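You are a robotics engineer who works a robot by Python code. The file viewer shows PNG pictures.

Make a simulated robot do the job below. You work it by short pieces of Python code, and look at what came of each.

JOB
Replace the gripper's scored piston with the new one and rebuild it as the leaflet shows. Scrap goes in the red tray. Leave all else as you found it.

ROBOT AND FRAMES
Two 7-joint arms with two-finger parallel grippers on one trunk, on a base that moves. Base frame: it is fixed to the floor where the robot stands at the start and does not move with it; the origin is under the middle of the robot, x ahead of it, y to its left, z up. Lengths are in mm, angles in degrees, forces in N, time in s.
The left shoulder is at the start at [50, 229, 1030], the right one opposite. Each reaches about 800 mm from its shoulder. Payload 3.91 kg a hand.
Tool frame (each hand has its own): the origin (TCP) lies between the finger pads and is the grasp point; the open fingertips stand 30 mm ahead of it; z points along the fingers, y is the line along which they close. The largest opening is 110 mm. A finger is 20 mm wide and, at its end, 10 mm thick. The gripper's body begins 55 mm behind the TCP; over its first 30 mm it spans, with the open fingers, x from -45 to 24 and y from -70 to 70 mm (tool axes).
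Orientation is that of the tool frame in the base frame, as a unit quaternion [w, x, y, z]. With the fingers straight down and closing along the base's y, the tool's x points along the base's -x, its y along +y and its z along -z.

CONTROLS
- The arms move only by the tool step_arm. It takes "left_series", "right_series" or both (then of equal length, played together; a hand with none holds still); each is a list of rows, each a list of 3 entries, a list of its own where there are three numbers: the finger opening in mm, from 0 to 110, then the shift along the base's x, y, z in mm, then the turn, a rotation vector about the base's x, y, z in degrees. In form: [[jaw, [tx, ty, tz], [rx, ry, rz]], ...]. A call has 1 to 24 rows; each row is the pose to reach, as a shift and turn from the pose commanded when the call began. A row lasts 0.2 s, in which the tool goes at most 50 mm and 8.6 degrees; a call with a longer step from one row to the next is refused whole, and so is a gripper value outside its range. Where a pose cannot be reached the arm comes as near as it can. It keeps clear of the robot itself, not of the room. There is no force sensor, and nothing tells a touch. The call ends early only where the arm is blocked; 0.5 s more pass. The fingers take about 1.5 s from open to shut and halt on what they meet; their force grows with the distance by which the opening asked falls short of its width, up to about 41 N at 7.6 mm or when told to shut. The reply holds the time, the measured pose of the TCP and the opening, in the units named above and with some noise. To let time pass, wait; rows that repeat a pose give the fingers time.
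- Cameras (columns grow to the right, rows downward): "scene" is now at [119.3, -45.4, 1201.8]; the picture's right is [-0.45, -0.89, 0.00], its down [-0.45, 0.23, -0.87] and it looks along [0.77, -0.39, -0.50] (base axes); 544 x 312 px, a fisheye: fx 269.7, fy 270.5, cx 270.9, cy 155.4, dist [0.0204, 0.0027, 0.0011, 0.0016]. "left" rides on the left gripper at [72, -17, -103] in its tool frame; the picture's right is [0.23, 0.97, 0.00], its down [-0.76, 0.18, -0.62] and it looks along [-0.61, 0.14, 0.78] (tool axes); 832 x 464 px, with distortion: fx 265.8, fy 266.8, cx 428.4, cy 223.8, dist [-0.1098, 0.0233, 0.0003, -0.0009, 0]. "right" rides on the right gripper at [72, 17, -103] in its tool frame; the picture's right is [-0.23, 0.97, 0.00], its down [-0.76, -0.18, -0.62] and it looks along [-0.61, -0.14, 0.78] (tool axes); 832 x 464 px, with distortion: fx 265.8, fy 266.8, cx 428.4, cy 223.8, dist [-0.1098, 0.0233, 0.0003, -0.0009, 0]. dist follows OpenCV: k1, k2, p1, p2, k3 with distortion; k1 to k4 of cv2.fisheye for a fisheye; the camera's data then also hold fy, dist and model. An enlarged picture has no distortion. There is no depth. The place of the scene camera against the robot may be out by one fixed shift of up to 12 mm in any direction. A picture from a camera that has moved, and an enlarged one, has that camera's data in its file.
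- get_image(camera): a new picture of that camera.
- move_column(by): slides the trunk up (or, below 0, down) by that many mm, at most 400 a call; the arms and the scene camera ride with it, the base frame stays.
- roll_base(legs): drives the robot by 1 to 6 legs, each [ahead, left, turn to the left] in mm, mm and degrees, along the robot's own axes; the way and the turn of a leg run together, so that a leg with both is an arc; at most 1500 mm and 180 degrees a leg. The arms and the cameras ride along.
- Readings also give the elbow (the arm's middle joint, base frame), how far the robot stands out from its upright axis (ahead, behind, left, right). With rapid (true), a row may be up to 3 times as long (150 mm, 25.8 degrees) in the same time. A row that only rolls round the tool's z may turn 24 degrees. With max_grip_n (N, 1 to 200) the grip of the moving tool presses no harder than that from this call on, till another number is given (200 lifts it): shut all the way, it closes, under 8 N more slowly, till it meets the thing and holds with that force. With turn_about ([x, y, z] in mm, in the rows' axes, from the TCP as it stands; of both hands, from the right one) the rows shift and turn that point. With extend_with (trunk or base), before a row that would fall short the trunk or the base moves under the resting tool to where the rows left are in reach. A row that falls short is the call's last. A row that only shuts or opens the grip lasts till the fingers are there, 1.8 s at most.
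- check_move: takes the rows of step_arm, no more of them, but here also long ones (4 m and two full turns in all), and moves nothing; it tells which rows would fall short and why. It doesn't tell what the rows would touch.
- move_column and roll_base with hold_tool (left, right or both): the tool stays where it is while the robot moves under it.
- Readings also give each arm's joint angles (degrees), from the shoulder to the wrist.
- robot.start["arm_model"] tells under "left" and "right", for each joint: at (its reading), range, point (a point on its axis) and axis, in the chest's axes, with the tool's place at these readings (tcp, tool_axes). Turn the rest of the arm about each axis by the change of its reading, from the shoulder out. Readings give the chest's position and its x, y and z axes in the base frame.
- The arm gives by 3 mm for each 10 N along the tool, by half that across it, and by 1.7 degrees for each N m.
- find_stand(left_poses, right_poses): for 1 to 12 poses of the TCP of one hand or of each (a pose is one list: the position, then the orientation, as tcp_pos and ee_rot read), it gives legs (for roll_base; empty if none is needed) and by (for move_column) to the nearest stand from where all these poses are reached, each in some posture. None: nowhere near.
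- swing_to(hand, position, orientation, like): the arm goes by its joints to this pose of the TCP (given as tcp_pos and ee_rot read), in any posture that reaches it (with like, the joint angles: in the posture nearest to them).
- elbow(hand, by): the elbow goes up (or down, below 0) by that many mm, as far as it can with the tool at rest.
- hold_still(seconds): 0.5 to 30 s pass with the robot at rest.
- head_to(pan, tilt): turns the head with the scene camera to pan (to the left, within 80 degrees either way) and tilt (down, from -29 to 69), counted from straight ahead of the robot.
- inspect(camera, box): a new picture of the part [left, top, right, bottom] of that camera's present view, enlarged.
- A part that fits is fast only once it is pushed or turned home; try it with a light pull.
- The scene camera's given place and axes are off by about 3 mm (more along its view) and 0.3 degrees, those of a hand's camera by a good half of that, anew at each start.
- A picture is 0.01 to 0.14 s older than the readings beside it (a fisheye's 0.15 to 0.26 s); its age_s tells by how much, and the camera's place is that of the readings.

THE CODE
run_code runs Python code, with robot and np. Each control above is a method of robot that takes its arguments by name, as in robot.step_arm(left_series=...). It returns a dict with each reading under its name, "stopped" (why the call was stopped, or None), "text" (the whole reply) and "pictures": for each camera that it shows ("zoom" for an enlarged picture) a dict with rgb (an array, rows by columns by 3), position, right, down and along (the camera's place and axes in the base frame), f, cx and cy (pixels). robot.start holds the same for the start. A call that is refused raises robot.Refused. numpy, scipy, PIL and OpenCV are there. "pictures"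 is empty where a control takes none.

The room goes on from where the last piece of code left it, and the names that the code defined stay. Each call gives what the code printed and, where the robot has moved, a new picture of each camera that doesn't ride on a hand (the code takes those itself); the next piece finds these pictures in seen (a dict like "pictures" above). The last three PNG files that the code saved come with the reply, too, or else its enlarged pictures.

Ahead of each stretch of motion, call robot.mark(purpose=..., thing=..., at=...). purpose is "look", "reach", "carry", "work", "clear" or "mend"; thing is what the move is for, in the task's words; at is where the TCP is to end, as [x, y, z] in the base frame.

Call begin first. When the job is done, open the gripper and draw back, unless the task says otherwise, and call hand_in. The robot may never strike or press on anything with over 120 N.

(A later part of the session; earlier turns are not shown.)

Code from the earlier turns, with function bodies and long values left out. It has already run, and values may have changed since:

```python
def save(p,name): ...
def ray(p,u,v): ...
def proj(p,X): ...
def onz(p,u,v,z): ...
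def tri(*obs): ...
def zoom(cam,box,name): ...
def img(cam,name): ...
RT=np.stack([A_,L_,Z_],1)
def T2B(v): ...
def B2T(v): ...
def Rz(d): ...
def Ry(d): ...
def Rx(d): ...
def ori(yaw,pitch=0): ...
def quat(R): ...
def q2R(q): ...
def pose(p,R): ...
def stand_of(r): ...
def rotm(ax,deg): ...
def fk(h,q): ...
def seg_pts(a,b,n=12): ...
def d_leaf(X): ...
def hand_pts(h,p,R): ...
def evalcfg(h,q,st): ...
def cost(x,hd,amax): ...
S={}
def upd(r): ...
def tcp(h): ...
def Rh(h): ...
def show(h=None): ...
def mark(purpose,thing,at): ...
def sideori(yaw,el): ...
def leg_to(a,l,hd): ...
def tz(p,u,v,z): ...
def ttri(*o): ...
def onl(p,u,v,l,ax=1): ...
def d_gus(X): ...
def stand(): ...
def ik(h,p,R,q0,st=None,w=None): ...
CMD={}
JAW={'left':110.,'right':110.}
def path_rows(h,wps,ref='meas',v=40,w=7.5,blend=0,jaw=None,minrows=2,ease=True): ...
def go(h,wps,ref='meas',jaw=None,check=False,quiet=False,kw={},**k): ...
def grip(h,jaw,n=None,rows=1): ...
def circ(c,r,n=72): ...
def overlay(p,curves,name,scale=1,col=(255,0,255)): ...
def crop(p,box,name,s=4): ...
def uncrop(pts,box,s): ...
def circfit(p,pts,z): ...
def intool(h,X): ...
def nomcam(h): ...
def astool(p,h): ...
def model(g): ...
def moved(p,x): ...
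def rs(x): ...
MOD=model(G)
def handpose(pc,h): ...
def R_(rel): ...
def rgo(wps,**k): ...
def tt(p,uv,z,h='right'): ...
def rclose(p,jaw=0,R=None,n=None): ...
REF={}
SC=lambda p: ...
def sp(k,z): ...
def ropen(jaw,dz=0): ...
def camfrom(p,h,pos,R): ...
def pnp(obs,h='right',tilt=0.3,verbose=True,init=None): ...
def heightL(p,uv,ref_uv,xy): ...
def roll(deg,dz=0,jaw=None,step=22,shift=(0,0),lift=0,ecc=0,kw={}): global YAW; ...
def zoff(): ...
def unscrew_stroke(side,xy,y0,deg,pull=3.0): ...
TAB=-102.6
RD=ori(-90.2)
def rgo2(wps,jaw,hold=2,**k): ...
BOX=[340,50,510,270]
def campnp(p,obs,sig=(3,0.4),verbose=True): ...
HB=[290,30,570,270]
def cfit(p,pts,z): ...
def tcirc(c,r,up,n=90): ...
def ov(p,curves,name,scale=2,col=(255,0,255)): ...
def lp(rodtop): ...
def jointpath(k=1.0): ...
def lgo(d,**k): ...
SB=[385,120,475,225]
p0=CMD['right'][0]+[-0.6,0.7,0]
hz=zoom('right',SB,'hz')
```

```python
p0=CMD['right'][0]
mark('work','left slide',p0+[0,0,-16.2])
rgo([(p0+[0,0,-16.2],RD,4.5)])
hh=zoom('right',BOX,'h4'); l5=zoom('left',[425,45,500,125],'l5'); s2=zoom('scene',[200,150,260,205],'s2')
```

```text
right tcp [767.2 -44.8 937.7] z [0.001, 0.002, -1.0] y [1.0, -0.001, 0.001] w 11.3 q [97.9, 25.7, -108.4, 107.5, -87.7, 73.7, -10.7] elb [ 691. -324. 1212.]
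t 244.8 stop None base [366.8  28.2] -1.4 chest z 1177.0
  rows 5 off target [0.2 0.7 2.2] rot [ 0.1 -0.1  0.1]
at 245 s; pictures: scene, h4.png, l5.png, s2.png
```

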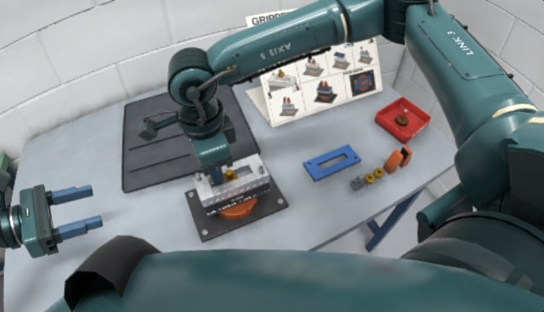

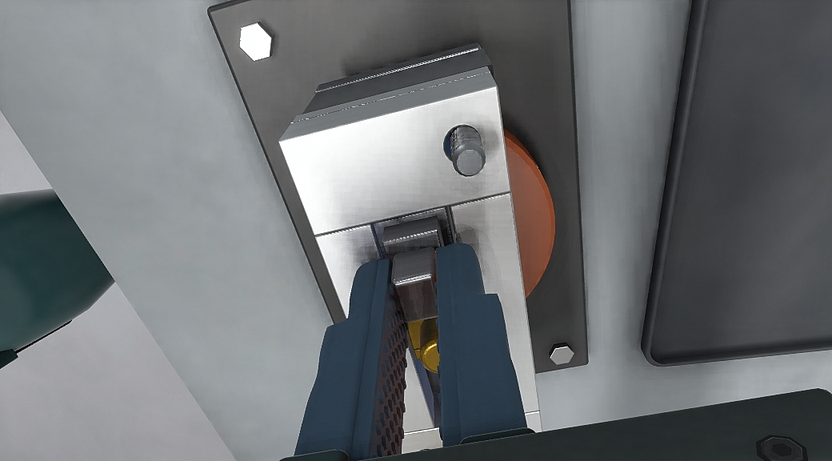

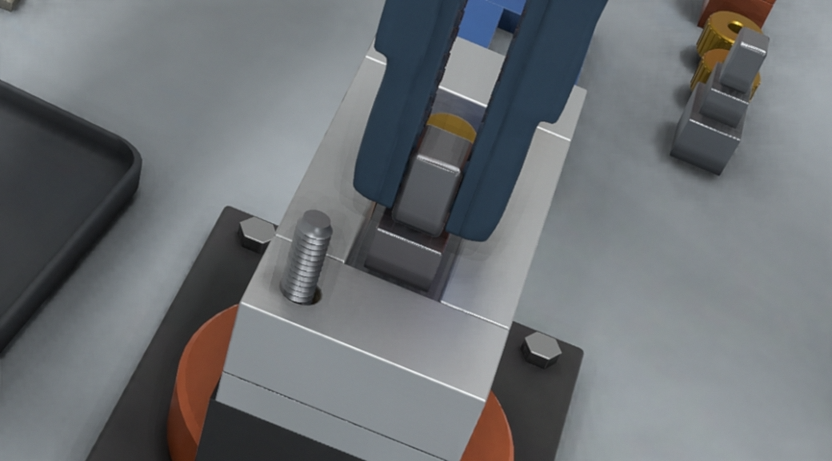

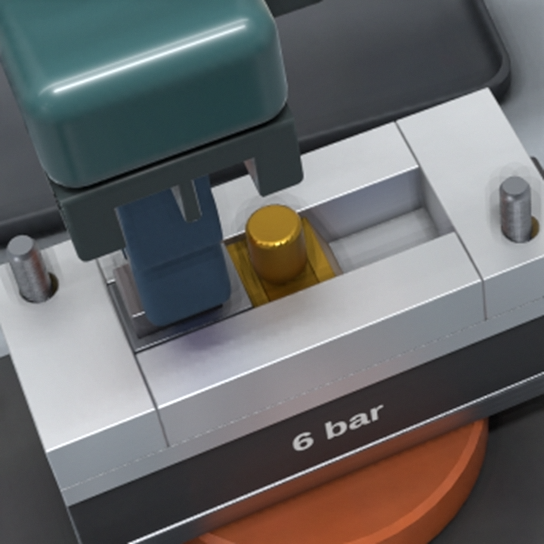

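```python
mark('clear','left slide',CMD['right'][0]+[0,0,30])
ropen(28,dz=1.5)
mark('reach','right slide',sp('slideR',TAB+60.5))
rgo([(CMD['right'][0]+[0,0,28],RD,20),(R_([-55,-130,66]),RD),(R_([-89,-255,20]),RD),(sp('slideR',-10)+[-1,0,0],RD,28),(sp('slideR',TAB+60.5)+[-1,0,0],RD,14)],v=42)
hh=zoom('right',BOX,'h4'); s2=zoom('scene',[200,150,260,205],'s2')
```

```text
open 28.3 off [-0.1  1.   0.4] None
right tcp [ 679.2 -335.8  857. ] z [0.003, 0.001, -1.0] y [1.0, -0.001, 0.003] w 28.3 q [92.6, 81.8, -120.8, 122.3, -105.9, 66.1, -47.3] elb [ 467. -504. 1174.]
t 248.5 stop None base [366.8  28.2] -1.4 chest z 1181.3
  rows 14 off target [ 2.   0.5 -2.1] rot [-0.  -0.2  0.1]
at 248 s; pictures: scene, h4.png, s2.png
```

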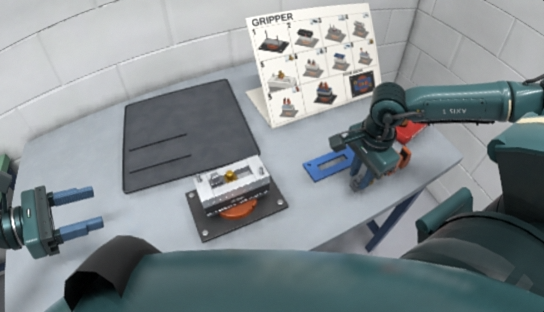

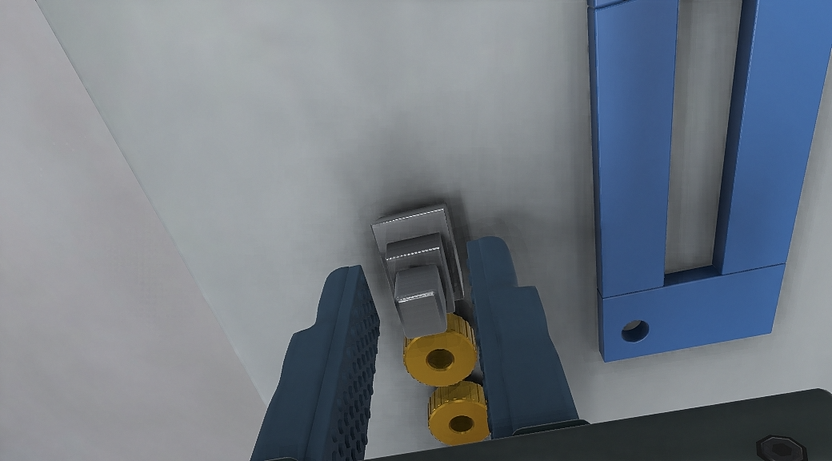

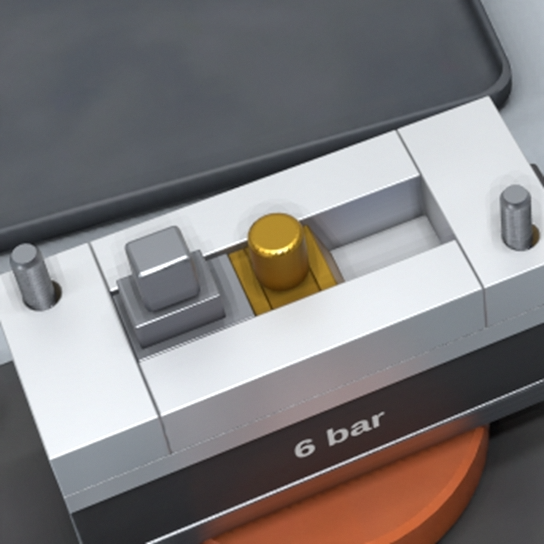

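```python
rclose(CMD['right'][0]+[0,-1.0,1.6])
sg=zoom('right',SB,'h2')
if 9<S['right_width']<13:
    mark('carry','right slide',R_([-1.2,-28,57]))
    rgo([(sp('slideR',-15),RD,16),(R_([-86,-245,35]),RD),(R_([-50,-130,84]),RD),(R_([-5,-38,86]),RD),(R_([-1.2,-28.5,78]),RD,16),(R_([-1.2,-28.5,56.5]),RD,10)],v=40)
    hh=zoom('right',[330,30,530,270],'h4'); l5=zoom('left',[445,45,500,100],'l5'); s2=zoom('scene',[220,145,265,190],'s2')
```

```text
width 11.8 off [ 1.6  0.2 -1. ] None t 248.9
right tcp [765.4 -98.9 957.1] z [0.001, 0.002, -1.0] y [1.0, -0.001, 0.001] w 11.2 q [100.0, 36.1, -108.0, 112.6, -87.2, 75.8, -16.2] elb [ 665. -372. 1221.]
t 252.0 stop None base [366.8  28.2] -1.4 chest z 1180.6
  rows 13 off target [-1.6  0.9 -0.6] rot [ 0.1 -0.1  0.1]
at 252 s; pictures: scene, h4.png, l5.png, s2.png
```

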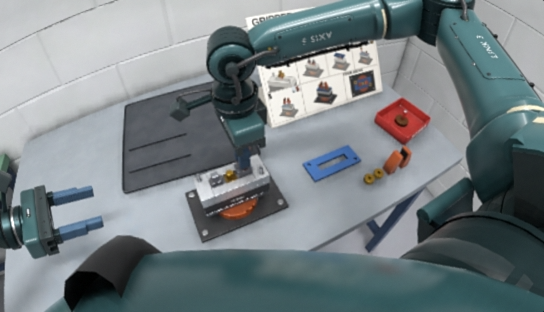

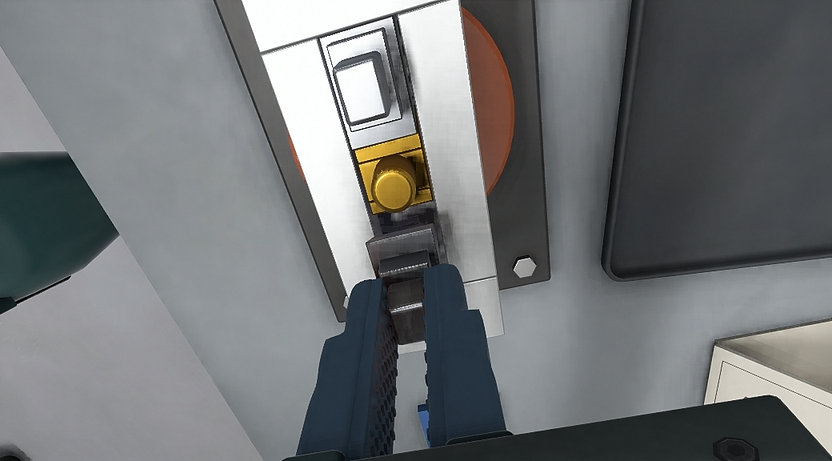

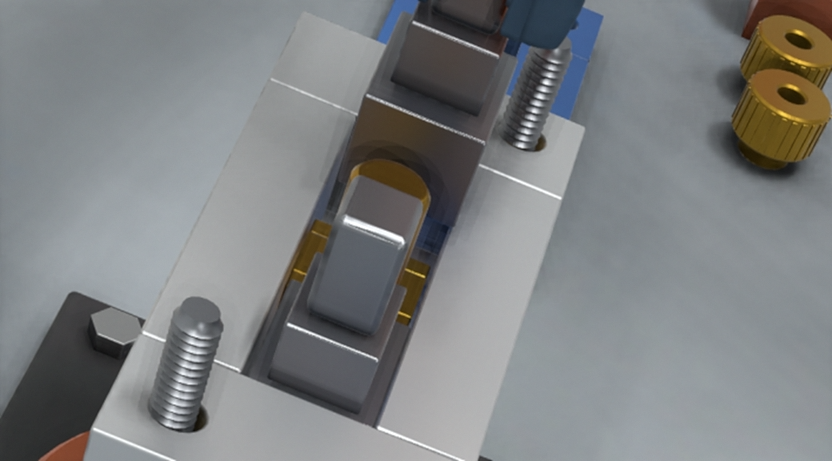

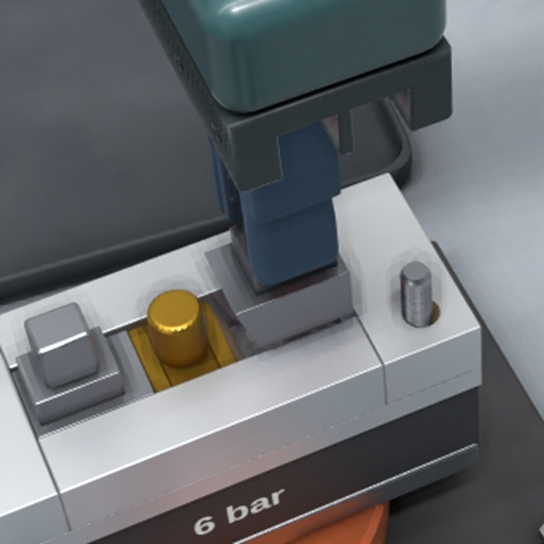

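```python
pH,RH=pnp([(hh,'seamFL',259,54),(hh,'seamBR',497,277),(hh,'housBR',504,335)],tilt=0.15)
hz=zoom('right',[385,100,475,205],'hz'); s3=zoom('scene',[232,160,262,185],'s3'); hz2=zoom('right',[365,35,465,135],'hz2')
```

```text
hand [ -0.81 -27.76  53.83] minus cmd [ 0.39  0.74 -2.67] rot [-0.01 -0.    0.5 ] res [0.1, 0.1, -0.5, -0.7, 0.4, 0.6]
at 252 s; pictures: hz.png, s3.png, hz2.png
```

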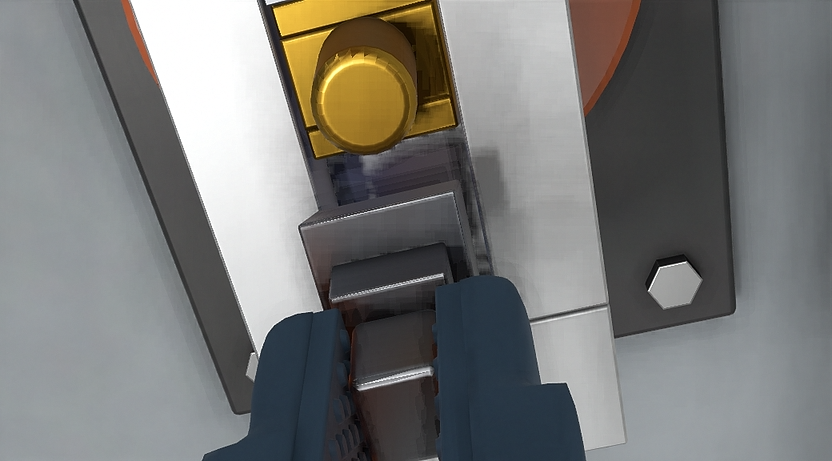

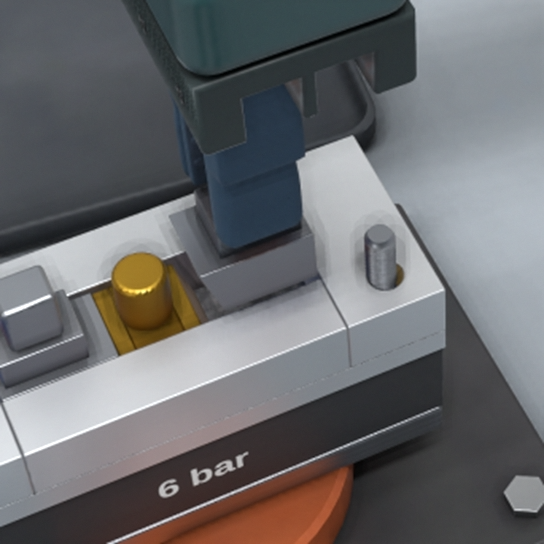

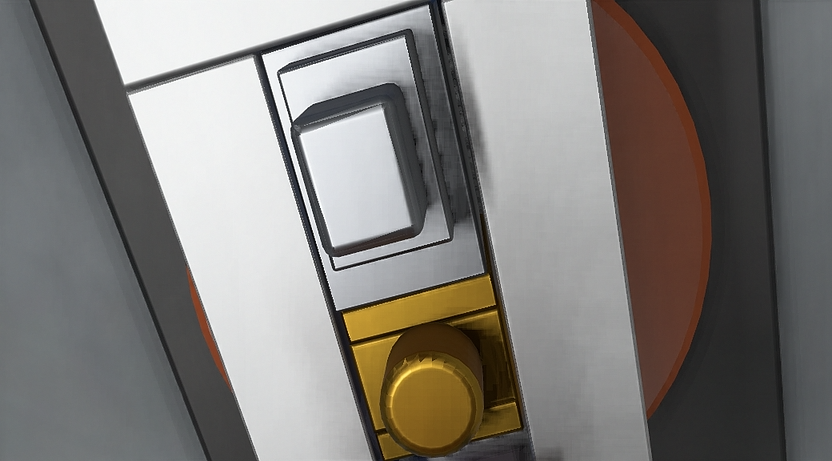

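```python
for zs in (62,63.5,65):
    f=np.array([tt(hz,uv,zs) for uv in [(131,0),(254,350)]]); b_=np.array([tt(hz,uv,zs) for uv in [(569,0),(609,305),(625,443)]])
    print(zs,'front',f[:,:2].round(2).tolist(),'back',b_[:,:2].round(2).tolist(),'pocket',[tt(hz,uv,zs)[:2].round(2).tolist() for uv in [(259,0),(318,207),(441,0),(492,275)]],'seam',tt(hz,(531,321),zs)[:2].round(2),tt(hz2,(255,55),zs)[:2].round(2))
for zb in (60,61.3): print(zb,'foot',[tt(hz,uv,zb)[:2].round(2).tolist() for uv in [(320,211),(459,180)]],'top',[tt(hz,uv,zb-17.3)[:2].round(2).tolist() for uv in [(299,228),(455,191)]])
print('slide L top',[tt(hz2,uv,64)[:2].round(2).tolist() for uv in [(262,56),(337,310),(484,272)]],'wedge top',[tt(hz,uv,65)[:2].round(2).tolist() for uv in [(274,7),(316,158),(456,125)]])
```

```text
62 front [[44.87, -27.27], [-9.68, -27.75]] back [[31.3, 30.2], [-14.98, 29.92], [-41.93, 29.41]] pocket [[40.91, -10.48], [11.28, -10.77], [35.27, 13.4], [-5.61, 12.71]] seam [-14.91  17.34] [ 70.03 -10.5 ]
63.5 front [[44.61, -27.68], [-10.43, -28.16]] back [[30.92, 30.31], [-15.78, 30.03], [-42.98, 29.51]] pocket [[40.61, -10.73], [10.71, -11.03], [34.92, 13.36], [-6.33, 12.66]] seam [-15.71  17.34] [ 70.   -10.75]
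65 front [[44.35, -28.09], [-11.19, -28.58]] back [[30.54, 30.42], [-16.58, 30.14], [-44.03, 29.62]] pocket [[40.31, -10.99], [10.15, -11.29], [34.57, 13.32], [-7.05, 12.61]] seam [-16.52  17.33] [ 69.97 -11.01]
60 foot [[11.37, -10.31], [11.23, 10.84]] top [[16.33, -10.72], [16.51, 10.77]]
61.3 foot [[10.87, -10.53], [10.73, 10.78]] top [[15.82, -10.98], [16.0, 10.71]]
slide L top [[69.69, -10.03], [39.73, -9.91], [39.72, 11.19]] wedge top [[38.99, -9.26], [17.5, -9.48], [17.47, 11.86]]
at 252 s; pictures: none, as the robot has not moved
```

```python
RD=ori(-90.45)
p0=CMD['right'][0]+[0.85,-0.9,-1.2]
rgo([(p0,RD,2)],quiet=True)
hz=zoom('right',[385,100,475,205],'hz')
```

```text
at 253 s; pictures: scene, hz.png
```

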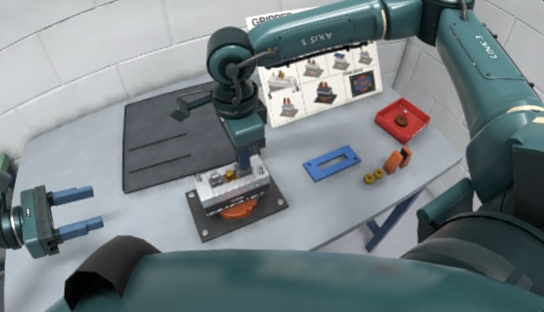

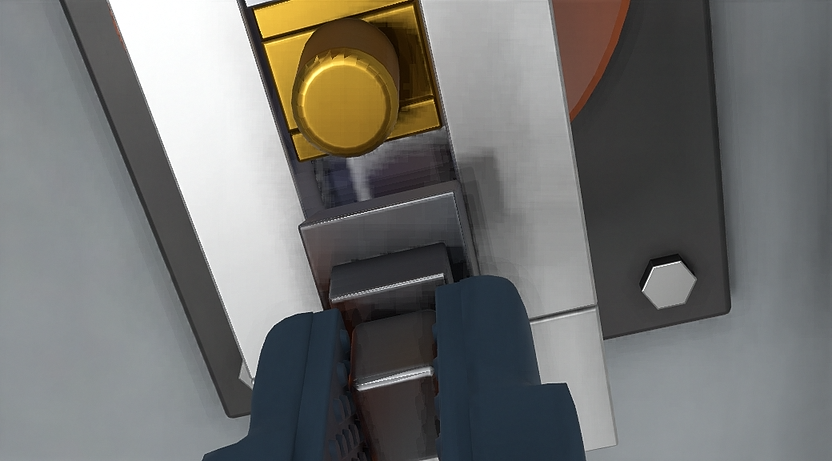

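```python
for zs in (61,62.3):
    f=np.array([tt(hz,uv,zs) for uv in [(109,0),(238,350)]]); b_=np.array([tt(hz,uv,zs) for uv in [(552,0),(598,305),(617,447)]])
    print(zs,'front',f[:,:2].round(2).tolist(),'back',b_[:,:2].round(2).tolist(),'pocket',[tt(hz,uv,zs)[:2].round(2).tolist() for uv in [(238,0),(304,218),(422,0),(479,275)]],'seam',tt(hz,(531,321),zs)[:2].round(2))
show('right'); print(CMD['right'][0])
```

```text
61 front [[45.72, -29.87], [-8.57, -30.01]] back [[32.08, 27.91], [-14.04, 28.15], [-41.74, 27.89]] pocket [[41.75, -13.04], [10.49, -13.13], [36.08, 10.95], [-4.66, 10.77]] seam [-14.37  17.35]
62.3 front [[45.5, -30.25], [-9.22, -30.39]] back [[31.75, 27.99], [-14.73, 28.23], [-42.66, 27.97]] pocket [[41.5, -13.29], [9.99, -13.38], [35.79, 10.9], [-5.28, 10.71]] seam [-15.07  17.34]
right tcp [768.6 -99.6 955.6] z [0.001, 0.002, -1.0] y [1.0, -0.01, 0.001] w 11.2 q [99.8, 36.1, -108.0, 112.2, -87.3, 75.7, -16.1] elb [ 665. -372. 1221.]
t 252.6 stop None base [366.8  28.2] -1.4 chest z 1180.6
[ 767.85 -100.7   956.5 ]
at 253 s; pictures: none, as the robot has not moved
```

```python
p0=CMD['right'][0]
def rrows(ds,jaw=None,R=None,kw={}):
    p0,R0_=CMD['right']; j=JAW['right'] if jaw is None else jaw
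    r=upd(robot.step_arm(right_series=[[float(j),[float(x) for x in T2B(d)],[0,0,0]] for d in ds],**kw)); CMD['right']=(p0+np.array(ds[-1],float),R0_); JAW['right']=j
    print('off',(tcp('right')-CMD['right'][0]).round(1),'zoff',round(zoff(),1),'w',S['right_width'],r['stopped'])
mark('work','right slide',p0+[-1,0,-21])
rrows([[-0.2,0,-1.2],[-0.45,0,-1.8],[-0.7,0,-2.2],[-0.95,0,-2.8],[-1.0,0,-4.5]])
hz=zoom('right',[385,100,475,205],'hz')
```

```text
off [0.7 1.4 3.4] zoff 3.5 w 11.2 None
at 254 s; pictures: scene, hz.png
```

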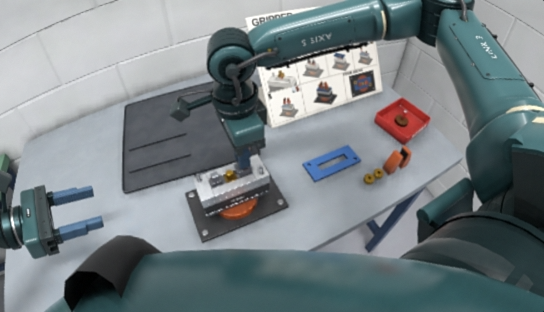

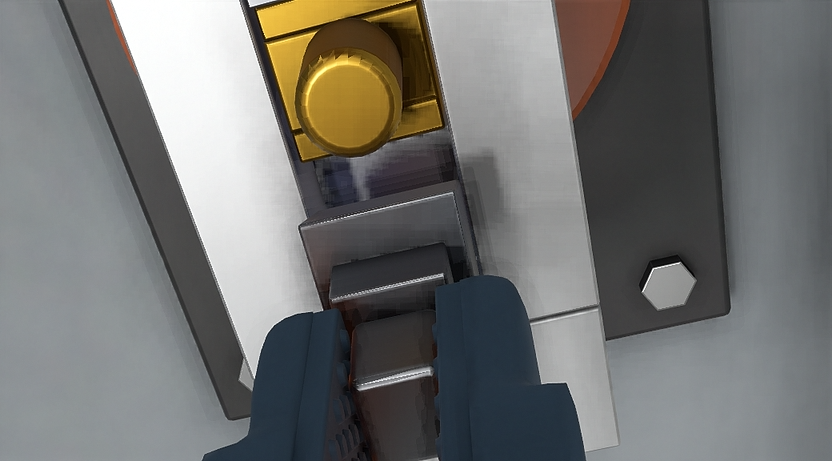

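```python
rrows([[0,0,1.8],[-0.1,0,2.5],[-0.25,0,2.5],[-0.4,0,2.3],[-0.4,0,1.0],[-0.3,0,-0.5]])
hz=zoom('right',[385,100,475,205],'hz')
```

```text
off [ 0.5  1.2 -1.1] zoff -0.9 w 11.2 None
at 255 s; pictures: scene, hz.png
```

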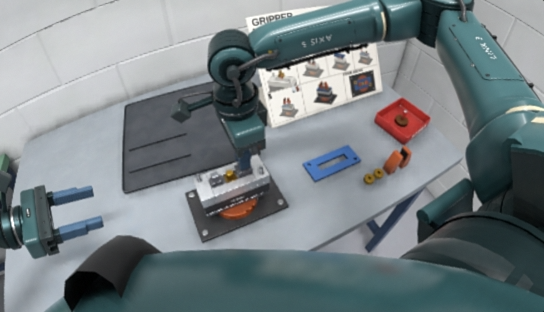

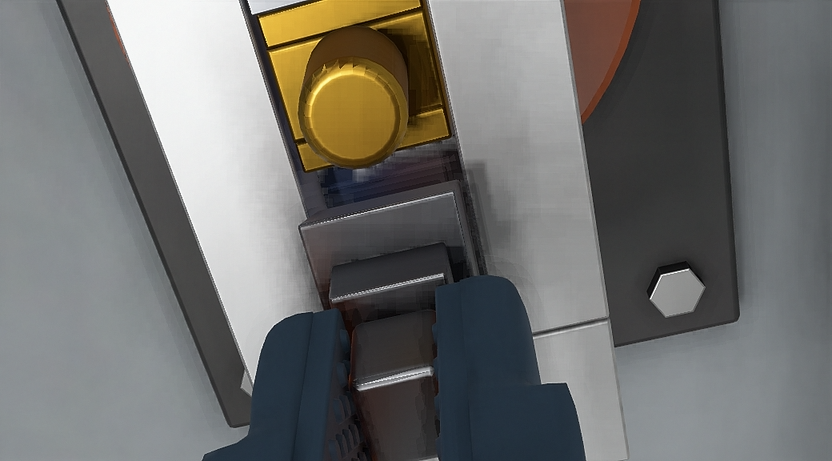

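```python
p0=CMD['right'][0]
rgo([(p0+[0,0,-15.5],RD,4.5)])
hh=zoom('right',BOX,'h4'); l5=zoom('left',[425,45,500,125],'l5'); s2=zoom('scene',[200,150,260,205],'s2'); print(zoff())
```

```text
right tcp [767.4 -99.5 937.9] z [0.002, -0.001, -1.0] y [1.0, -0.01, 0.002] w 11.2 q [97.7, 35.8, -109.1, 112.0, -89.7, 74.2, -15.5] elb [ 666. -372. 1208.]
t 256.4 stop None base [366.8  28.2] -1.4 chest z 1180.6
  rows 5 off target [0.9 1.2 1.9] rot [-0.1 -0.1 -0.1]
2.0
at 256 s; pictures: scene, h4.png, l5.png, s2.png
```

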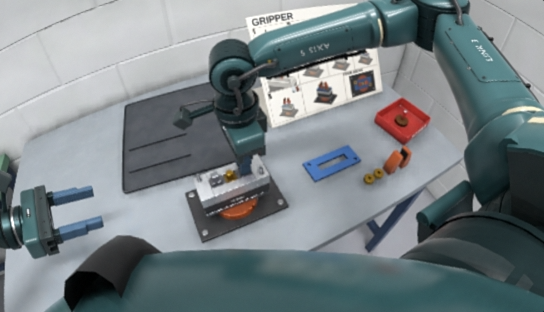

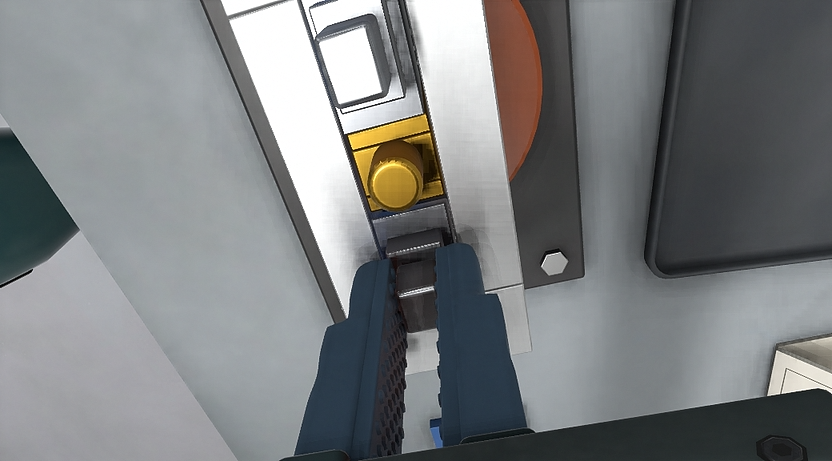

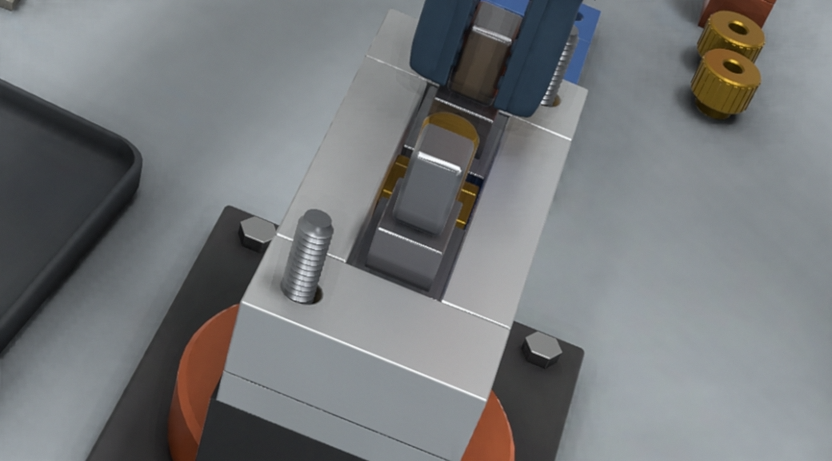

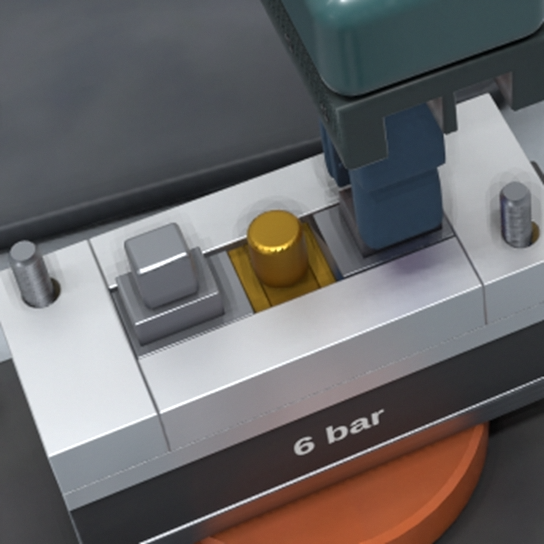

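```python
mark('clear','right slide',CMD['right'][0]+[0,0,30])
ropen(28,dz=1.8)
hs=zoom('right',[330,20,530,270],'h2'); REF['slides_in']=(hs,CMD['right'])
RD=ori(-90.2)
mark('reach','cover',sp('cover',TAB+32.5))
rgo2([(CMD['right'][0]+[0,0,28],RD,20),(R_([-3,-140,64]),RD),(R_([-5.5,-245,10]),RD),(sp('cover',-30)+[-0.5,0,0],RD,28),(sp('cover',TAB+40)+[-0.5,0,0],RD,14)],jaw=72,hold=2,v=42)
hh=zoom('right',HB,'h4'); s2=zoom('scene',[200,150,260,205],'s2'); l5=zoom('left',[425,45,500,125],'l5')
```

```text
open 28.2 off [-2.   0.7  0.8] None
right tcp [ 762.8 -326.5  838.5] z [-0.001, 0.003, -1.0] y [1.0, -0.003, -0.001] w 72.0 q [89.3, 66.2, -117.8, 104.7, -98.1, 62.6, -50.5] elb [ 544. -479. 1168.]
t 259.7 stop None base [366.8  28.2] -1.4 chest z 1180.6
  rows 12 off [ 0.1 -0.2 -0.1]
at 260 s; pictures: scene, h4.png, s2.png, l5.png
```

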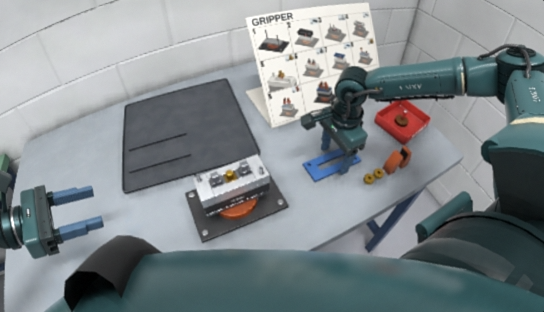

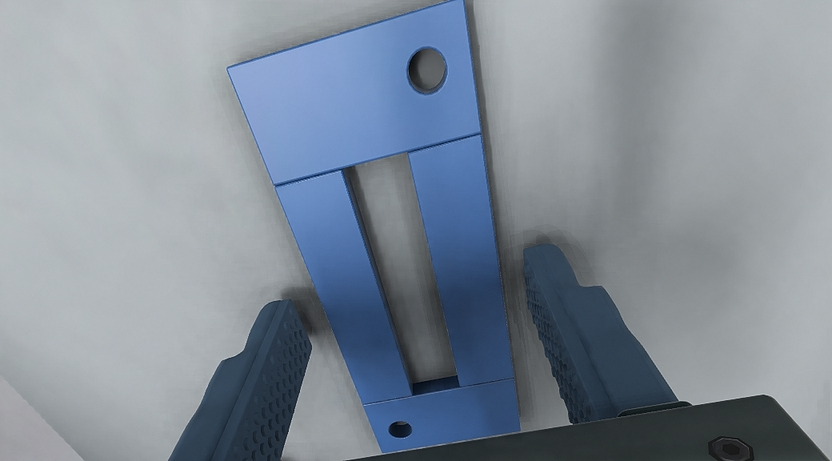

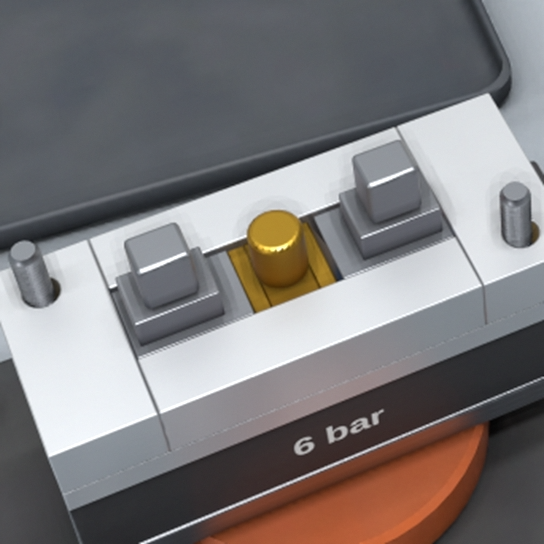

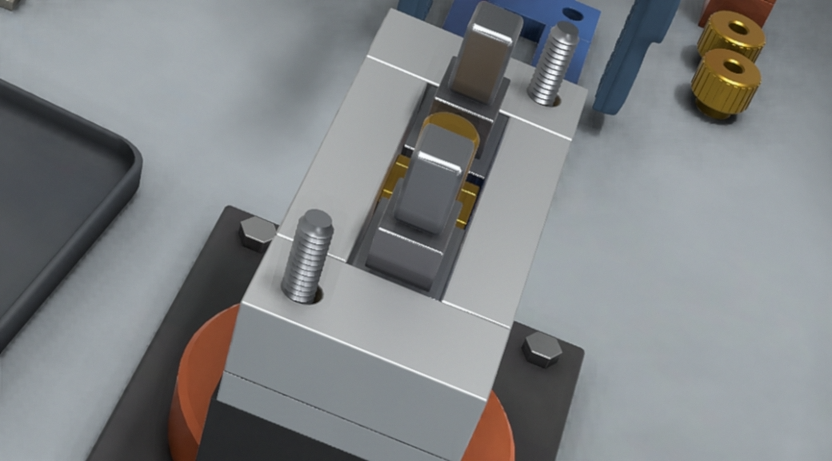

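```python
for s,sa,sl in (('FL',-1,1),('FR',-1,-1),('BL',1,1),('BR',1,-1)): MOD['cov'+s]=np.array([29*sa,70*sl,0.]); MOD['cseam'+s]=np.array([29*sa,42*sl,0.])
MOD['choleL']=np.array([18.03,58.44,0]); MOD['choleR']=-MOD['choleL']
pH,RH=pnp([(hh,'covFL',226,68),(hh,'choleL',426,70),(hh,'choleR',400,429),(hh,'cseamFL',274,186),(hh,'cseamBL',481,133),(hh,'cseamFR',362,405),(hh,'cseamBR',515,378)],tilt=0.15,init=(np.array([0,0,32.]),RT.T@RD))
pg=CMD['right'][0]+[-pH[0]*0.5,-pH[1],24.0-pH[2]]
rgo([(pg,RD)],v=6,quiet=True); rclose(pg)
cg=zoom('right',HB,'h2')
if 56<S['right_width']<60:
    mark('carry','cover',R_([-0.5,0,52]))
    rgo([(pg+[0,0,30],RD,16),(R_([-5,-240,25]),RD,35),(R_([-4,-185,66]),RD),(R_([-1,-15,72]),RD),(R_([-1,-0.5,66]),RD,16),(R_([-1,-0.5,53]),RD,8)],v=38)
    hh=zoom('right',[290,10,570,270],'h4'); l5=zoom('left',[415,30,515,135],'l5')
```

```text
hand [-0.33 -1.09 32.36] minus cmd [-0.33 -1.09  0.36] rot [0.   0.03 0.14] res [-0.1, 0.7, 0.6, 0.6, 0.5, 0.7, -0.7, -0.6, 0.4, -0.9, 0.4, -0.2, -1.2, -0.3]
width 57.2 off [0.5 0.3 0.2] None t 261.7
right tcp [766.4 -72.8 953.4] z [0.002, -0.001, -1.0] y [1.0, -0.003, 0.002] w 57.2 q [100.3, 31.1, -108.1, 110.6, -86.1, 75.0, -13.4] elb [ 678. -346. 1222.]
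t 265.0 stop None base [366.8  28.2] -1.4 chest z 1177.2
  rows 14 off target [-0.8 -1.  -0.8] rot [-0.1 -0.1  0. ]
at 265 s; pictures: scene, h2.png, h4.png, l5.png
```

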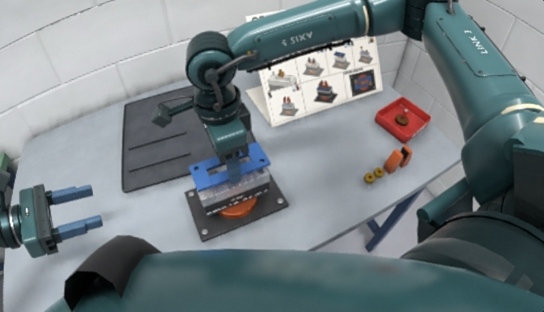

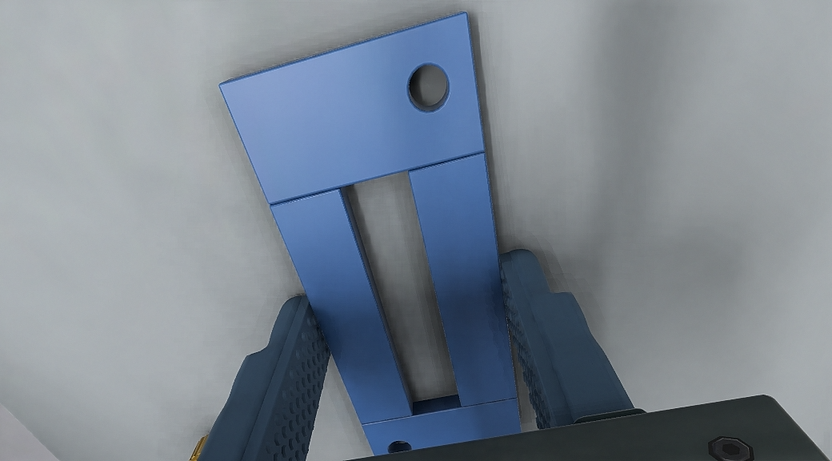

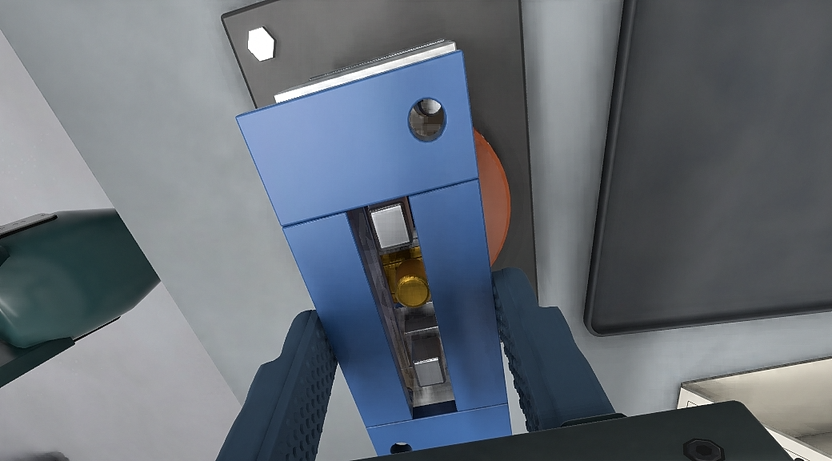

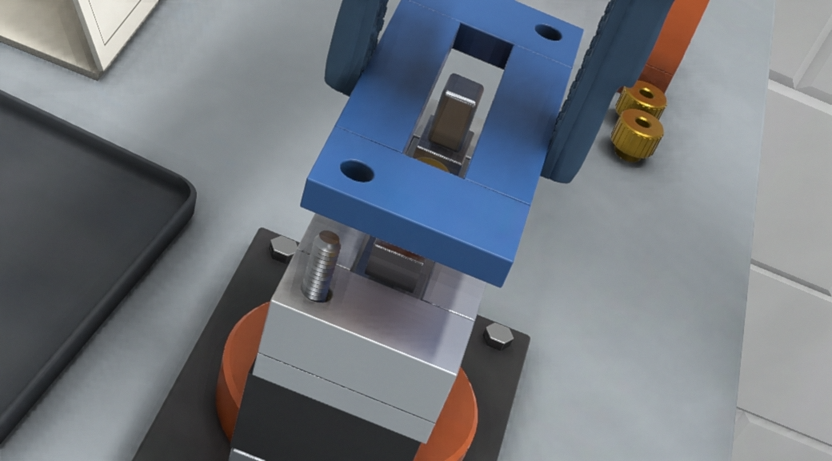

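```python
pin,Rin=pnp([(hh,'covFL',235,118),(hh,'covBL',463,51),(hh,'choleL',426,119),(hh,'cseamFL',282,227),(hh,'cseamBL',479,179),(hh,'cseamFR',366,428),(hh,'cseamBR',507,404)],tilt=0.15,init=(np.array([0,0,24.]),RT.T@RD))
hz=zoom('right',[410,35,470,95],'hz'); hz2=zoom('right',[385,95,465,265],'hz2')
hs,cm_=REF['slides_in']; save(hs,'h2')
```

```text
hand [ 0.2   1.43 23.97] minus cmd [ 0.2   1.43 -0.03] rot [0.   0.02 0.26] res [0.0, -0.1, -0.3, 0.6, 1.0, 1.1, -1.1, -0.2, -0.1, -1.3, -0.4, 0.0, 1.0, -0.3]
Traceback (most recent call last):
  File "code135", line 4, in <module>
    hs,cm_=REF['slides_in']; save(hs,'h2')
                             ~~~~^^^^^^^^^
  File "code1", line 5, in save
    def save(p,name): Image.fromarray(np.asarray(p['rgb']).astype(np.uint8)).save(name)
                      ~~~~~~~~~~~~~~~~~~~~~~~~~~~~~~~~~~~~~~~~~~~~~~~~~~~~~~~~~~~^^^^^^
ValueError: unknown file extension:
at 265 s; pictures: hz.png, hz2.png
```

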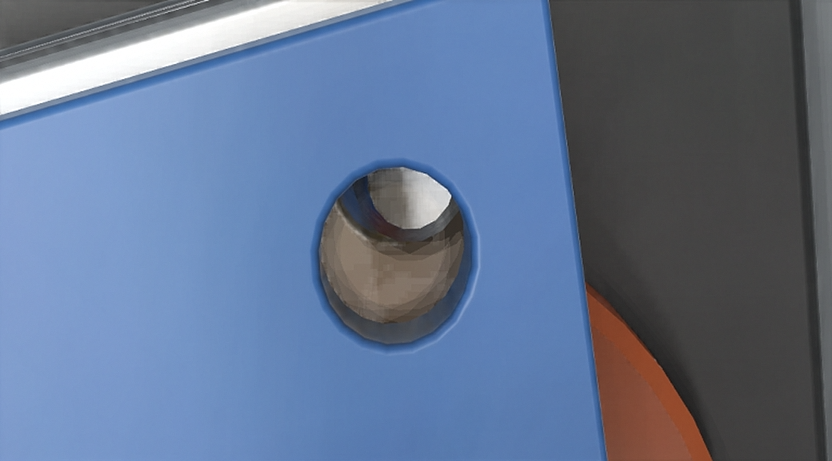

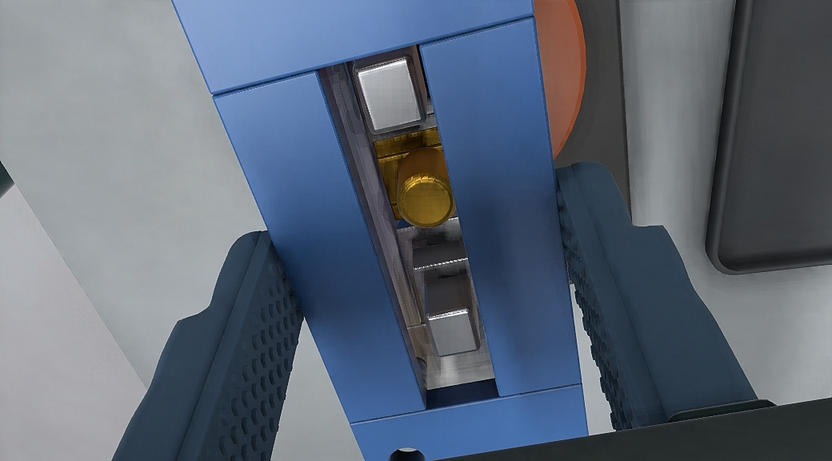

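```python
zc=52.2
stud=tt(hz,(411,181),zc-9.5); hole=cfit(astool(hz,'right'),[(312,260),(481,245),(398,159),(392,353),(335,190),(455,180),(460,322),(332,322)],24.0)
print('stud',stud,'hole',hole)
print('tenL',tt(hz2,(391,96),zc-16.5),'tenR',tt(hz2,(453,333),zc-16.5),'knob',tt(hz2,(425,201),zc-6.2))
print('slot',[tt(hz2,uv,24)[:2].round(2).tolist() for uv in [(316,71),(419,46),(425,410),(499,397)]])
print('shoulder R inner edge',[tt(hz2,uv,zc-3)[:2].round(2).tolist() for uv in [(414,269)]])
pF,RF=pnp([(hh,'boltFL',261,43),(hz,'studL',411,181)],tilt=0.1)
```

```text
stud [58.61 19.95 42.7 ] hole (array([56.82, 18.06]), np.float64(5.14), np.float64(0.06))
tenL [29.31  0.68 35.7 ] tenR [-30.12   0.53  35.7 ] knob [ 1.    0.81 46.  ]
slot [[40.24, -9.49], [40.14, 8.99], [-43.04, -9.59], [-42.96, 8.85]]
shoulder R inner edge [[-18.16, -6.56]]
hand [-1.14 -0.53 51.04] minus cmd [-0.14 -0.03 -1.96] rot [-0.01  0.    0.94] res [0.0, 0.3, -0.0, -0.0]
at 265 s; pictures: none, as the robot has not moved
```

```python
p0=CMD['right'][0]
mark('work','cover',p0+[1,1.2,-29])
rgo([(p0+[1.0,1.2,-2],RD,2),(p0+[1.0,1.2,-8.3],RD,4)],quiet=True)
hz=zoom('right',[410,35,470,95],'hz'); hz2=zoom('right',[385,95,465,265],'hz2'); l5=zoom('left',[415,30,515,135],'l5')
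```

```text
at 266 s; pictures: scene, hz.png, hz2.png, l5.png
```

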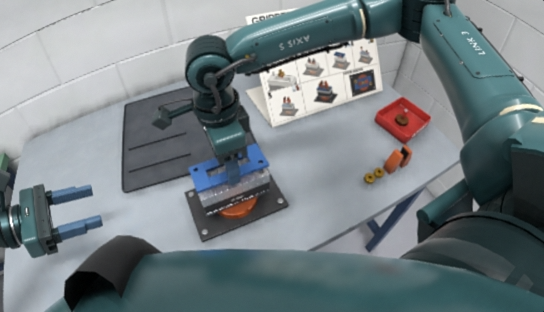

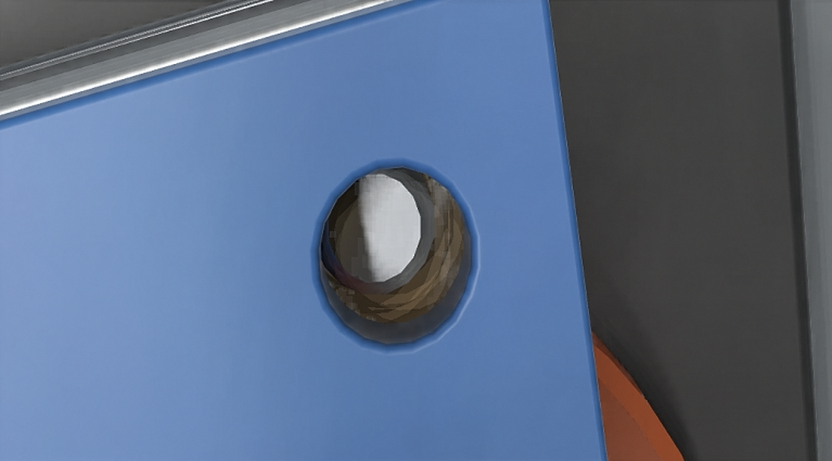

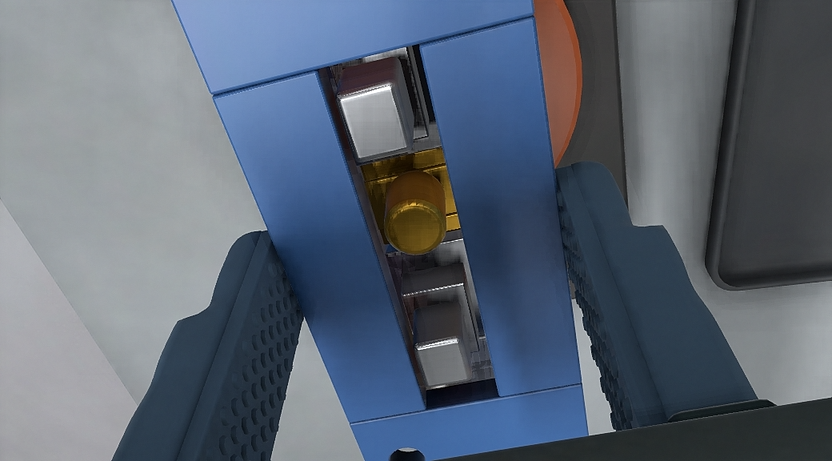

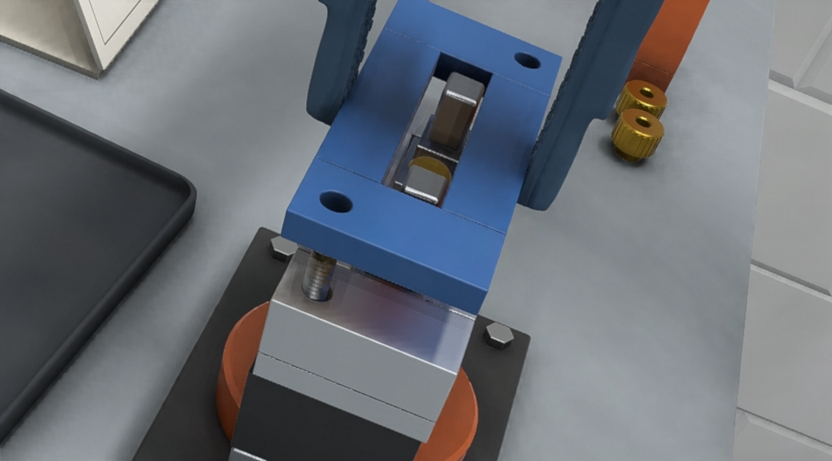

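```python
zc=43.7
print('stud',tt(hz,(377,228),zc-9.5)[:2]-hole[0])
print('tenL',tt(hz2,(372,123),zc-16.5),'tenR',tt(hz2,(443,362),zc-16.5),'knob',tt(hz2,(414,227),zc-6.2),'slot centre (-1.43,-0.28)')
```

```text
stud [ 0.65 -0.9 ]
tenL [27.98 -3.03 27.2 ] tenR [-31.71  -2.51  27.2 ] knob [-0.47 -2.06 37.5 ] slot centre (-1.43,-0.28)
at 266 s; pictures: none, as the robot has not moved
```

```python
rrows([[-0.5,0.1,-0.8],[-0.7,0.1,-2.5],[-0.8,0.1,-4.5],[-0.9,0.1,-6.2]])
hz=zoom('right',[410,35,470,95],'hz'); hz2=zoom('right',[385,95,465,265],'hz2'); l5=zoom('left',[415,30,515,135],'l5')
```

```text
off [ 1.5 -0.8 -0.3] zoff -0.2 w 57.2 None
at 267 s; pictures: scene, hz.png, hz2.png, l5.png
```

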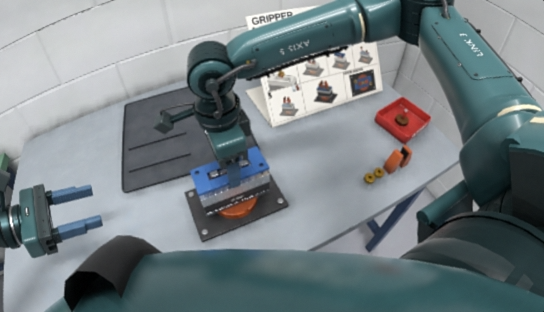

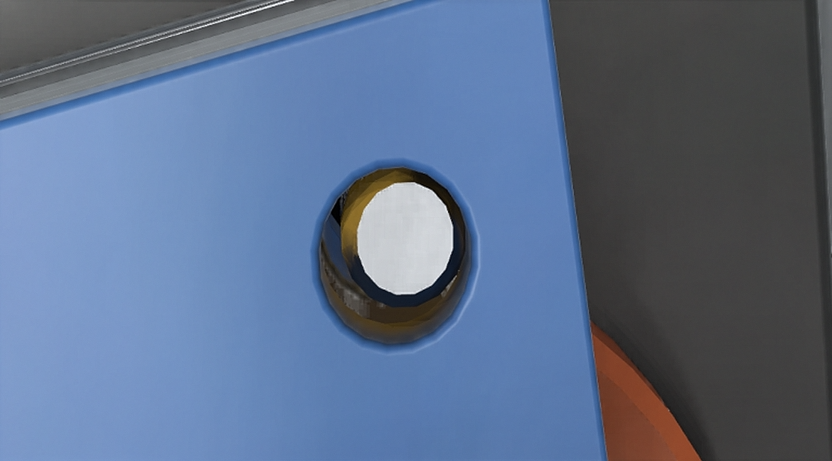

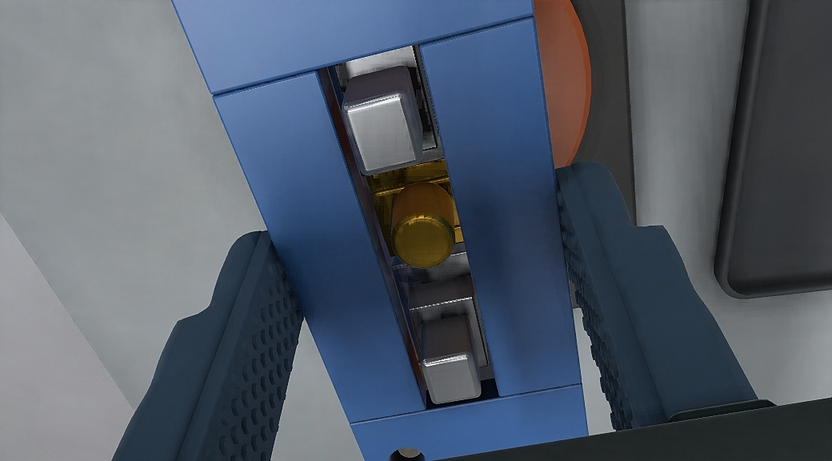

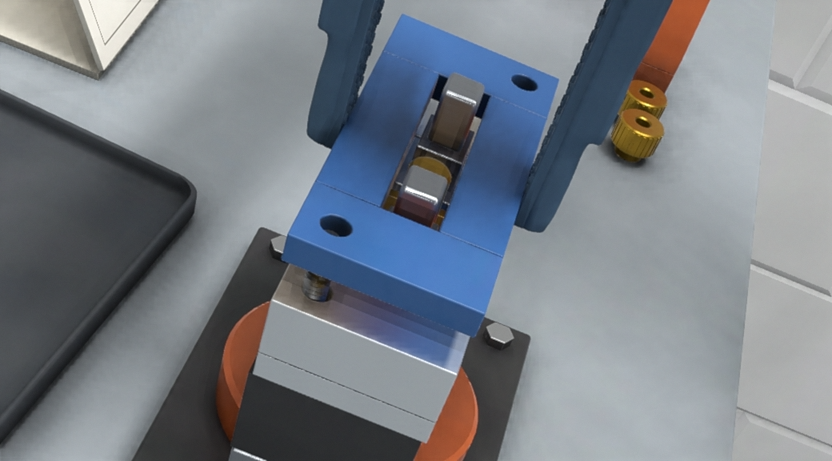

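```python
zc=37.6
print('stud',tt(hz,(405,238),zc-9.5)[:2]-hole[0])
print('tenL',tt(hz2,(381,137),zc-16.5),'tenR',tt(hz2,(453,381),zc-16.5),'knob',tt(hz2,(424,241),zc-6.2),'slot centre (-1.43,-0.28)')
print('shoulder L',[tt(hz2,uv,zc-3)[:2].round(2).tolist() for uv in [(437,147),(412,46)]],'shoulder R',[tt(hz2,uv,zc-3)[:2].round(2).tolist() for uv in [(409,311),(473,297)]])
```

```text
stud [0.44 0.72]
tenL [27.26 -1.17 21.1 ] tenR [-32.89  -0.51  21.1 ] knob [-1.06  0.1  31.4 ] slot centre (-1.43,-0.28)
shoulder L [[17.62, 7.22], [37.66, 6.98]] shoulder R [[-20.46, -8.18], [-20.02, 7.42]]
at 267 s; pictures: none, as the robot has not moved
```

```python
rrows([[0,-0.1,-2],[0,-0.1,-5],[0,-0.1,-9],[0,-0.1,-13],[0,-0.1,-15.3]])
hh=zoom('right',HB,'h4'); l5=zoom('left',[415,30,515,135],'l5'); s2=zoom('scene',[190,140,280,225],'s2')
```

```text
off [-0.8 -0.4  1.7] zoff 1.8 w 57.2 None
at 269 s; pictures: scene, h4.png, l5.png, s2.png
```

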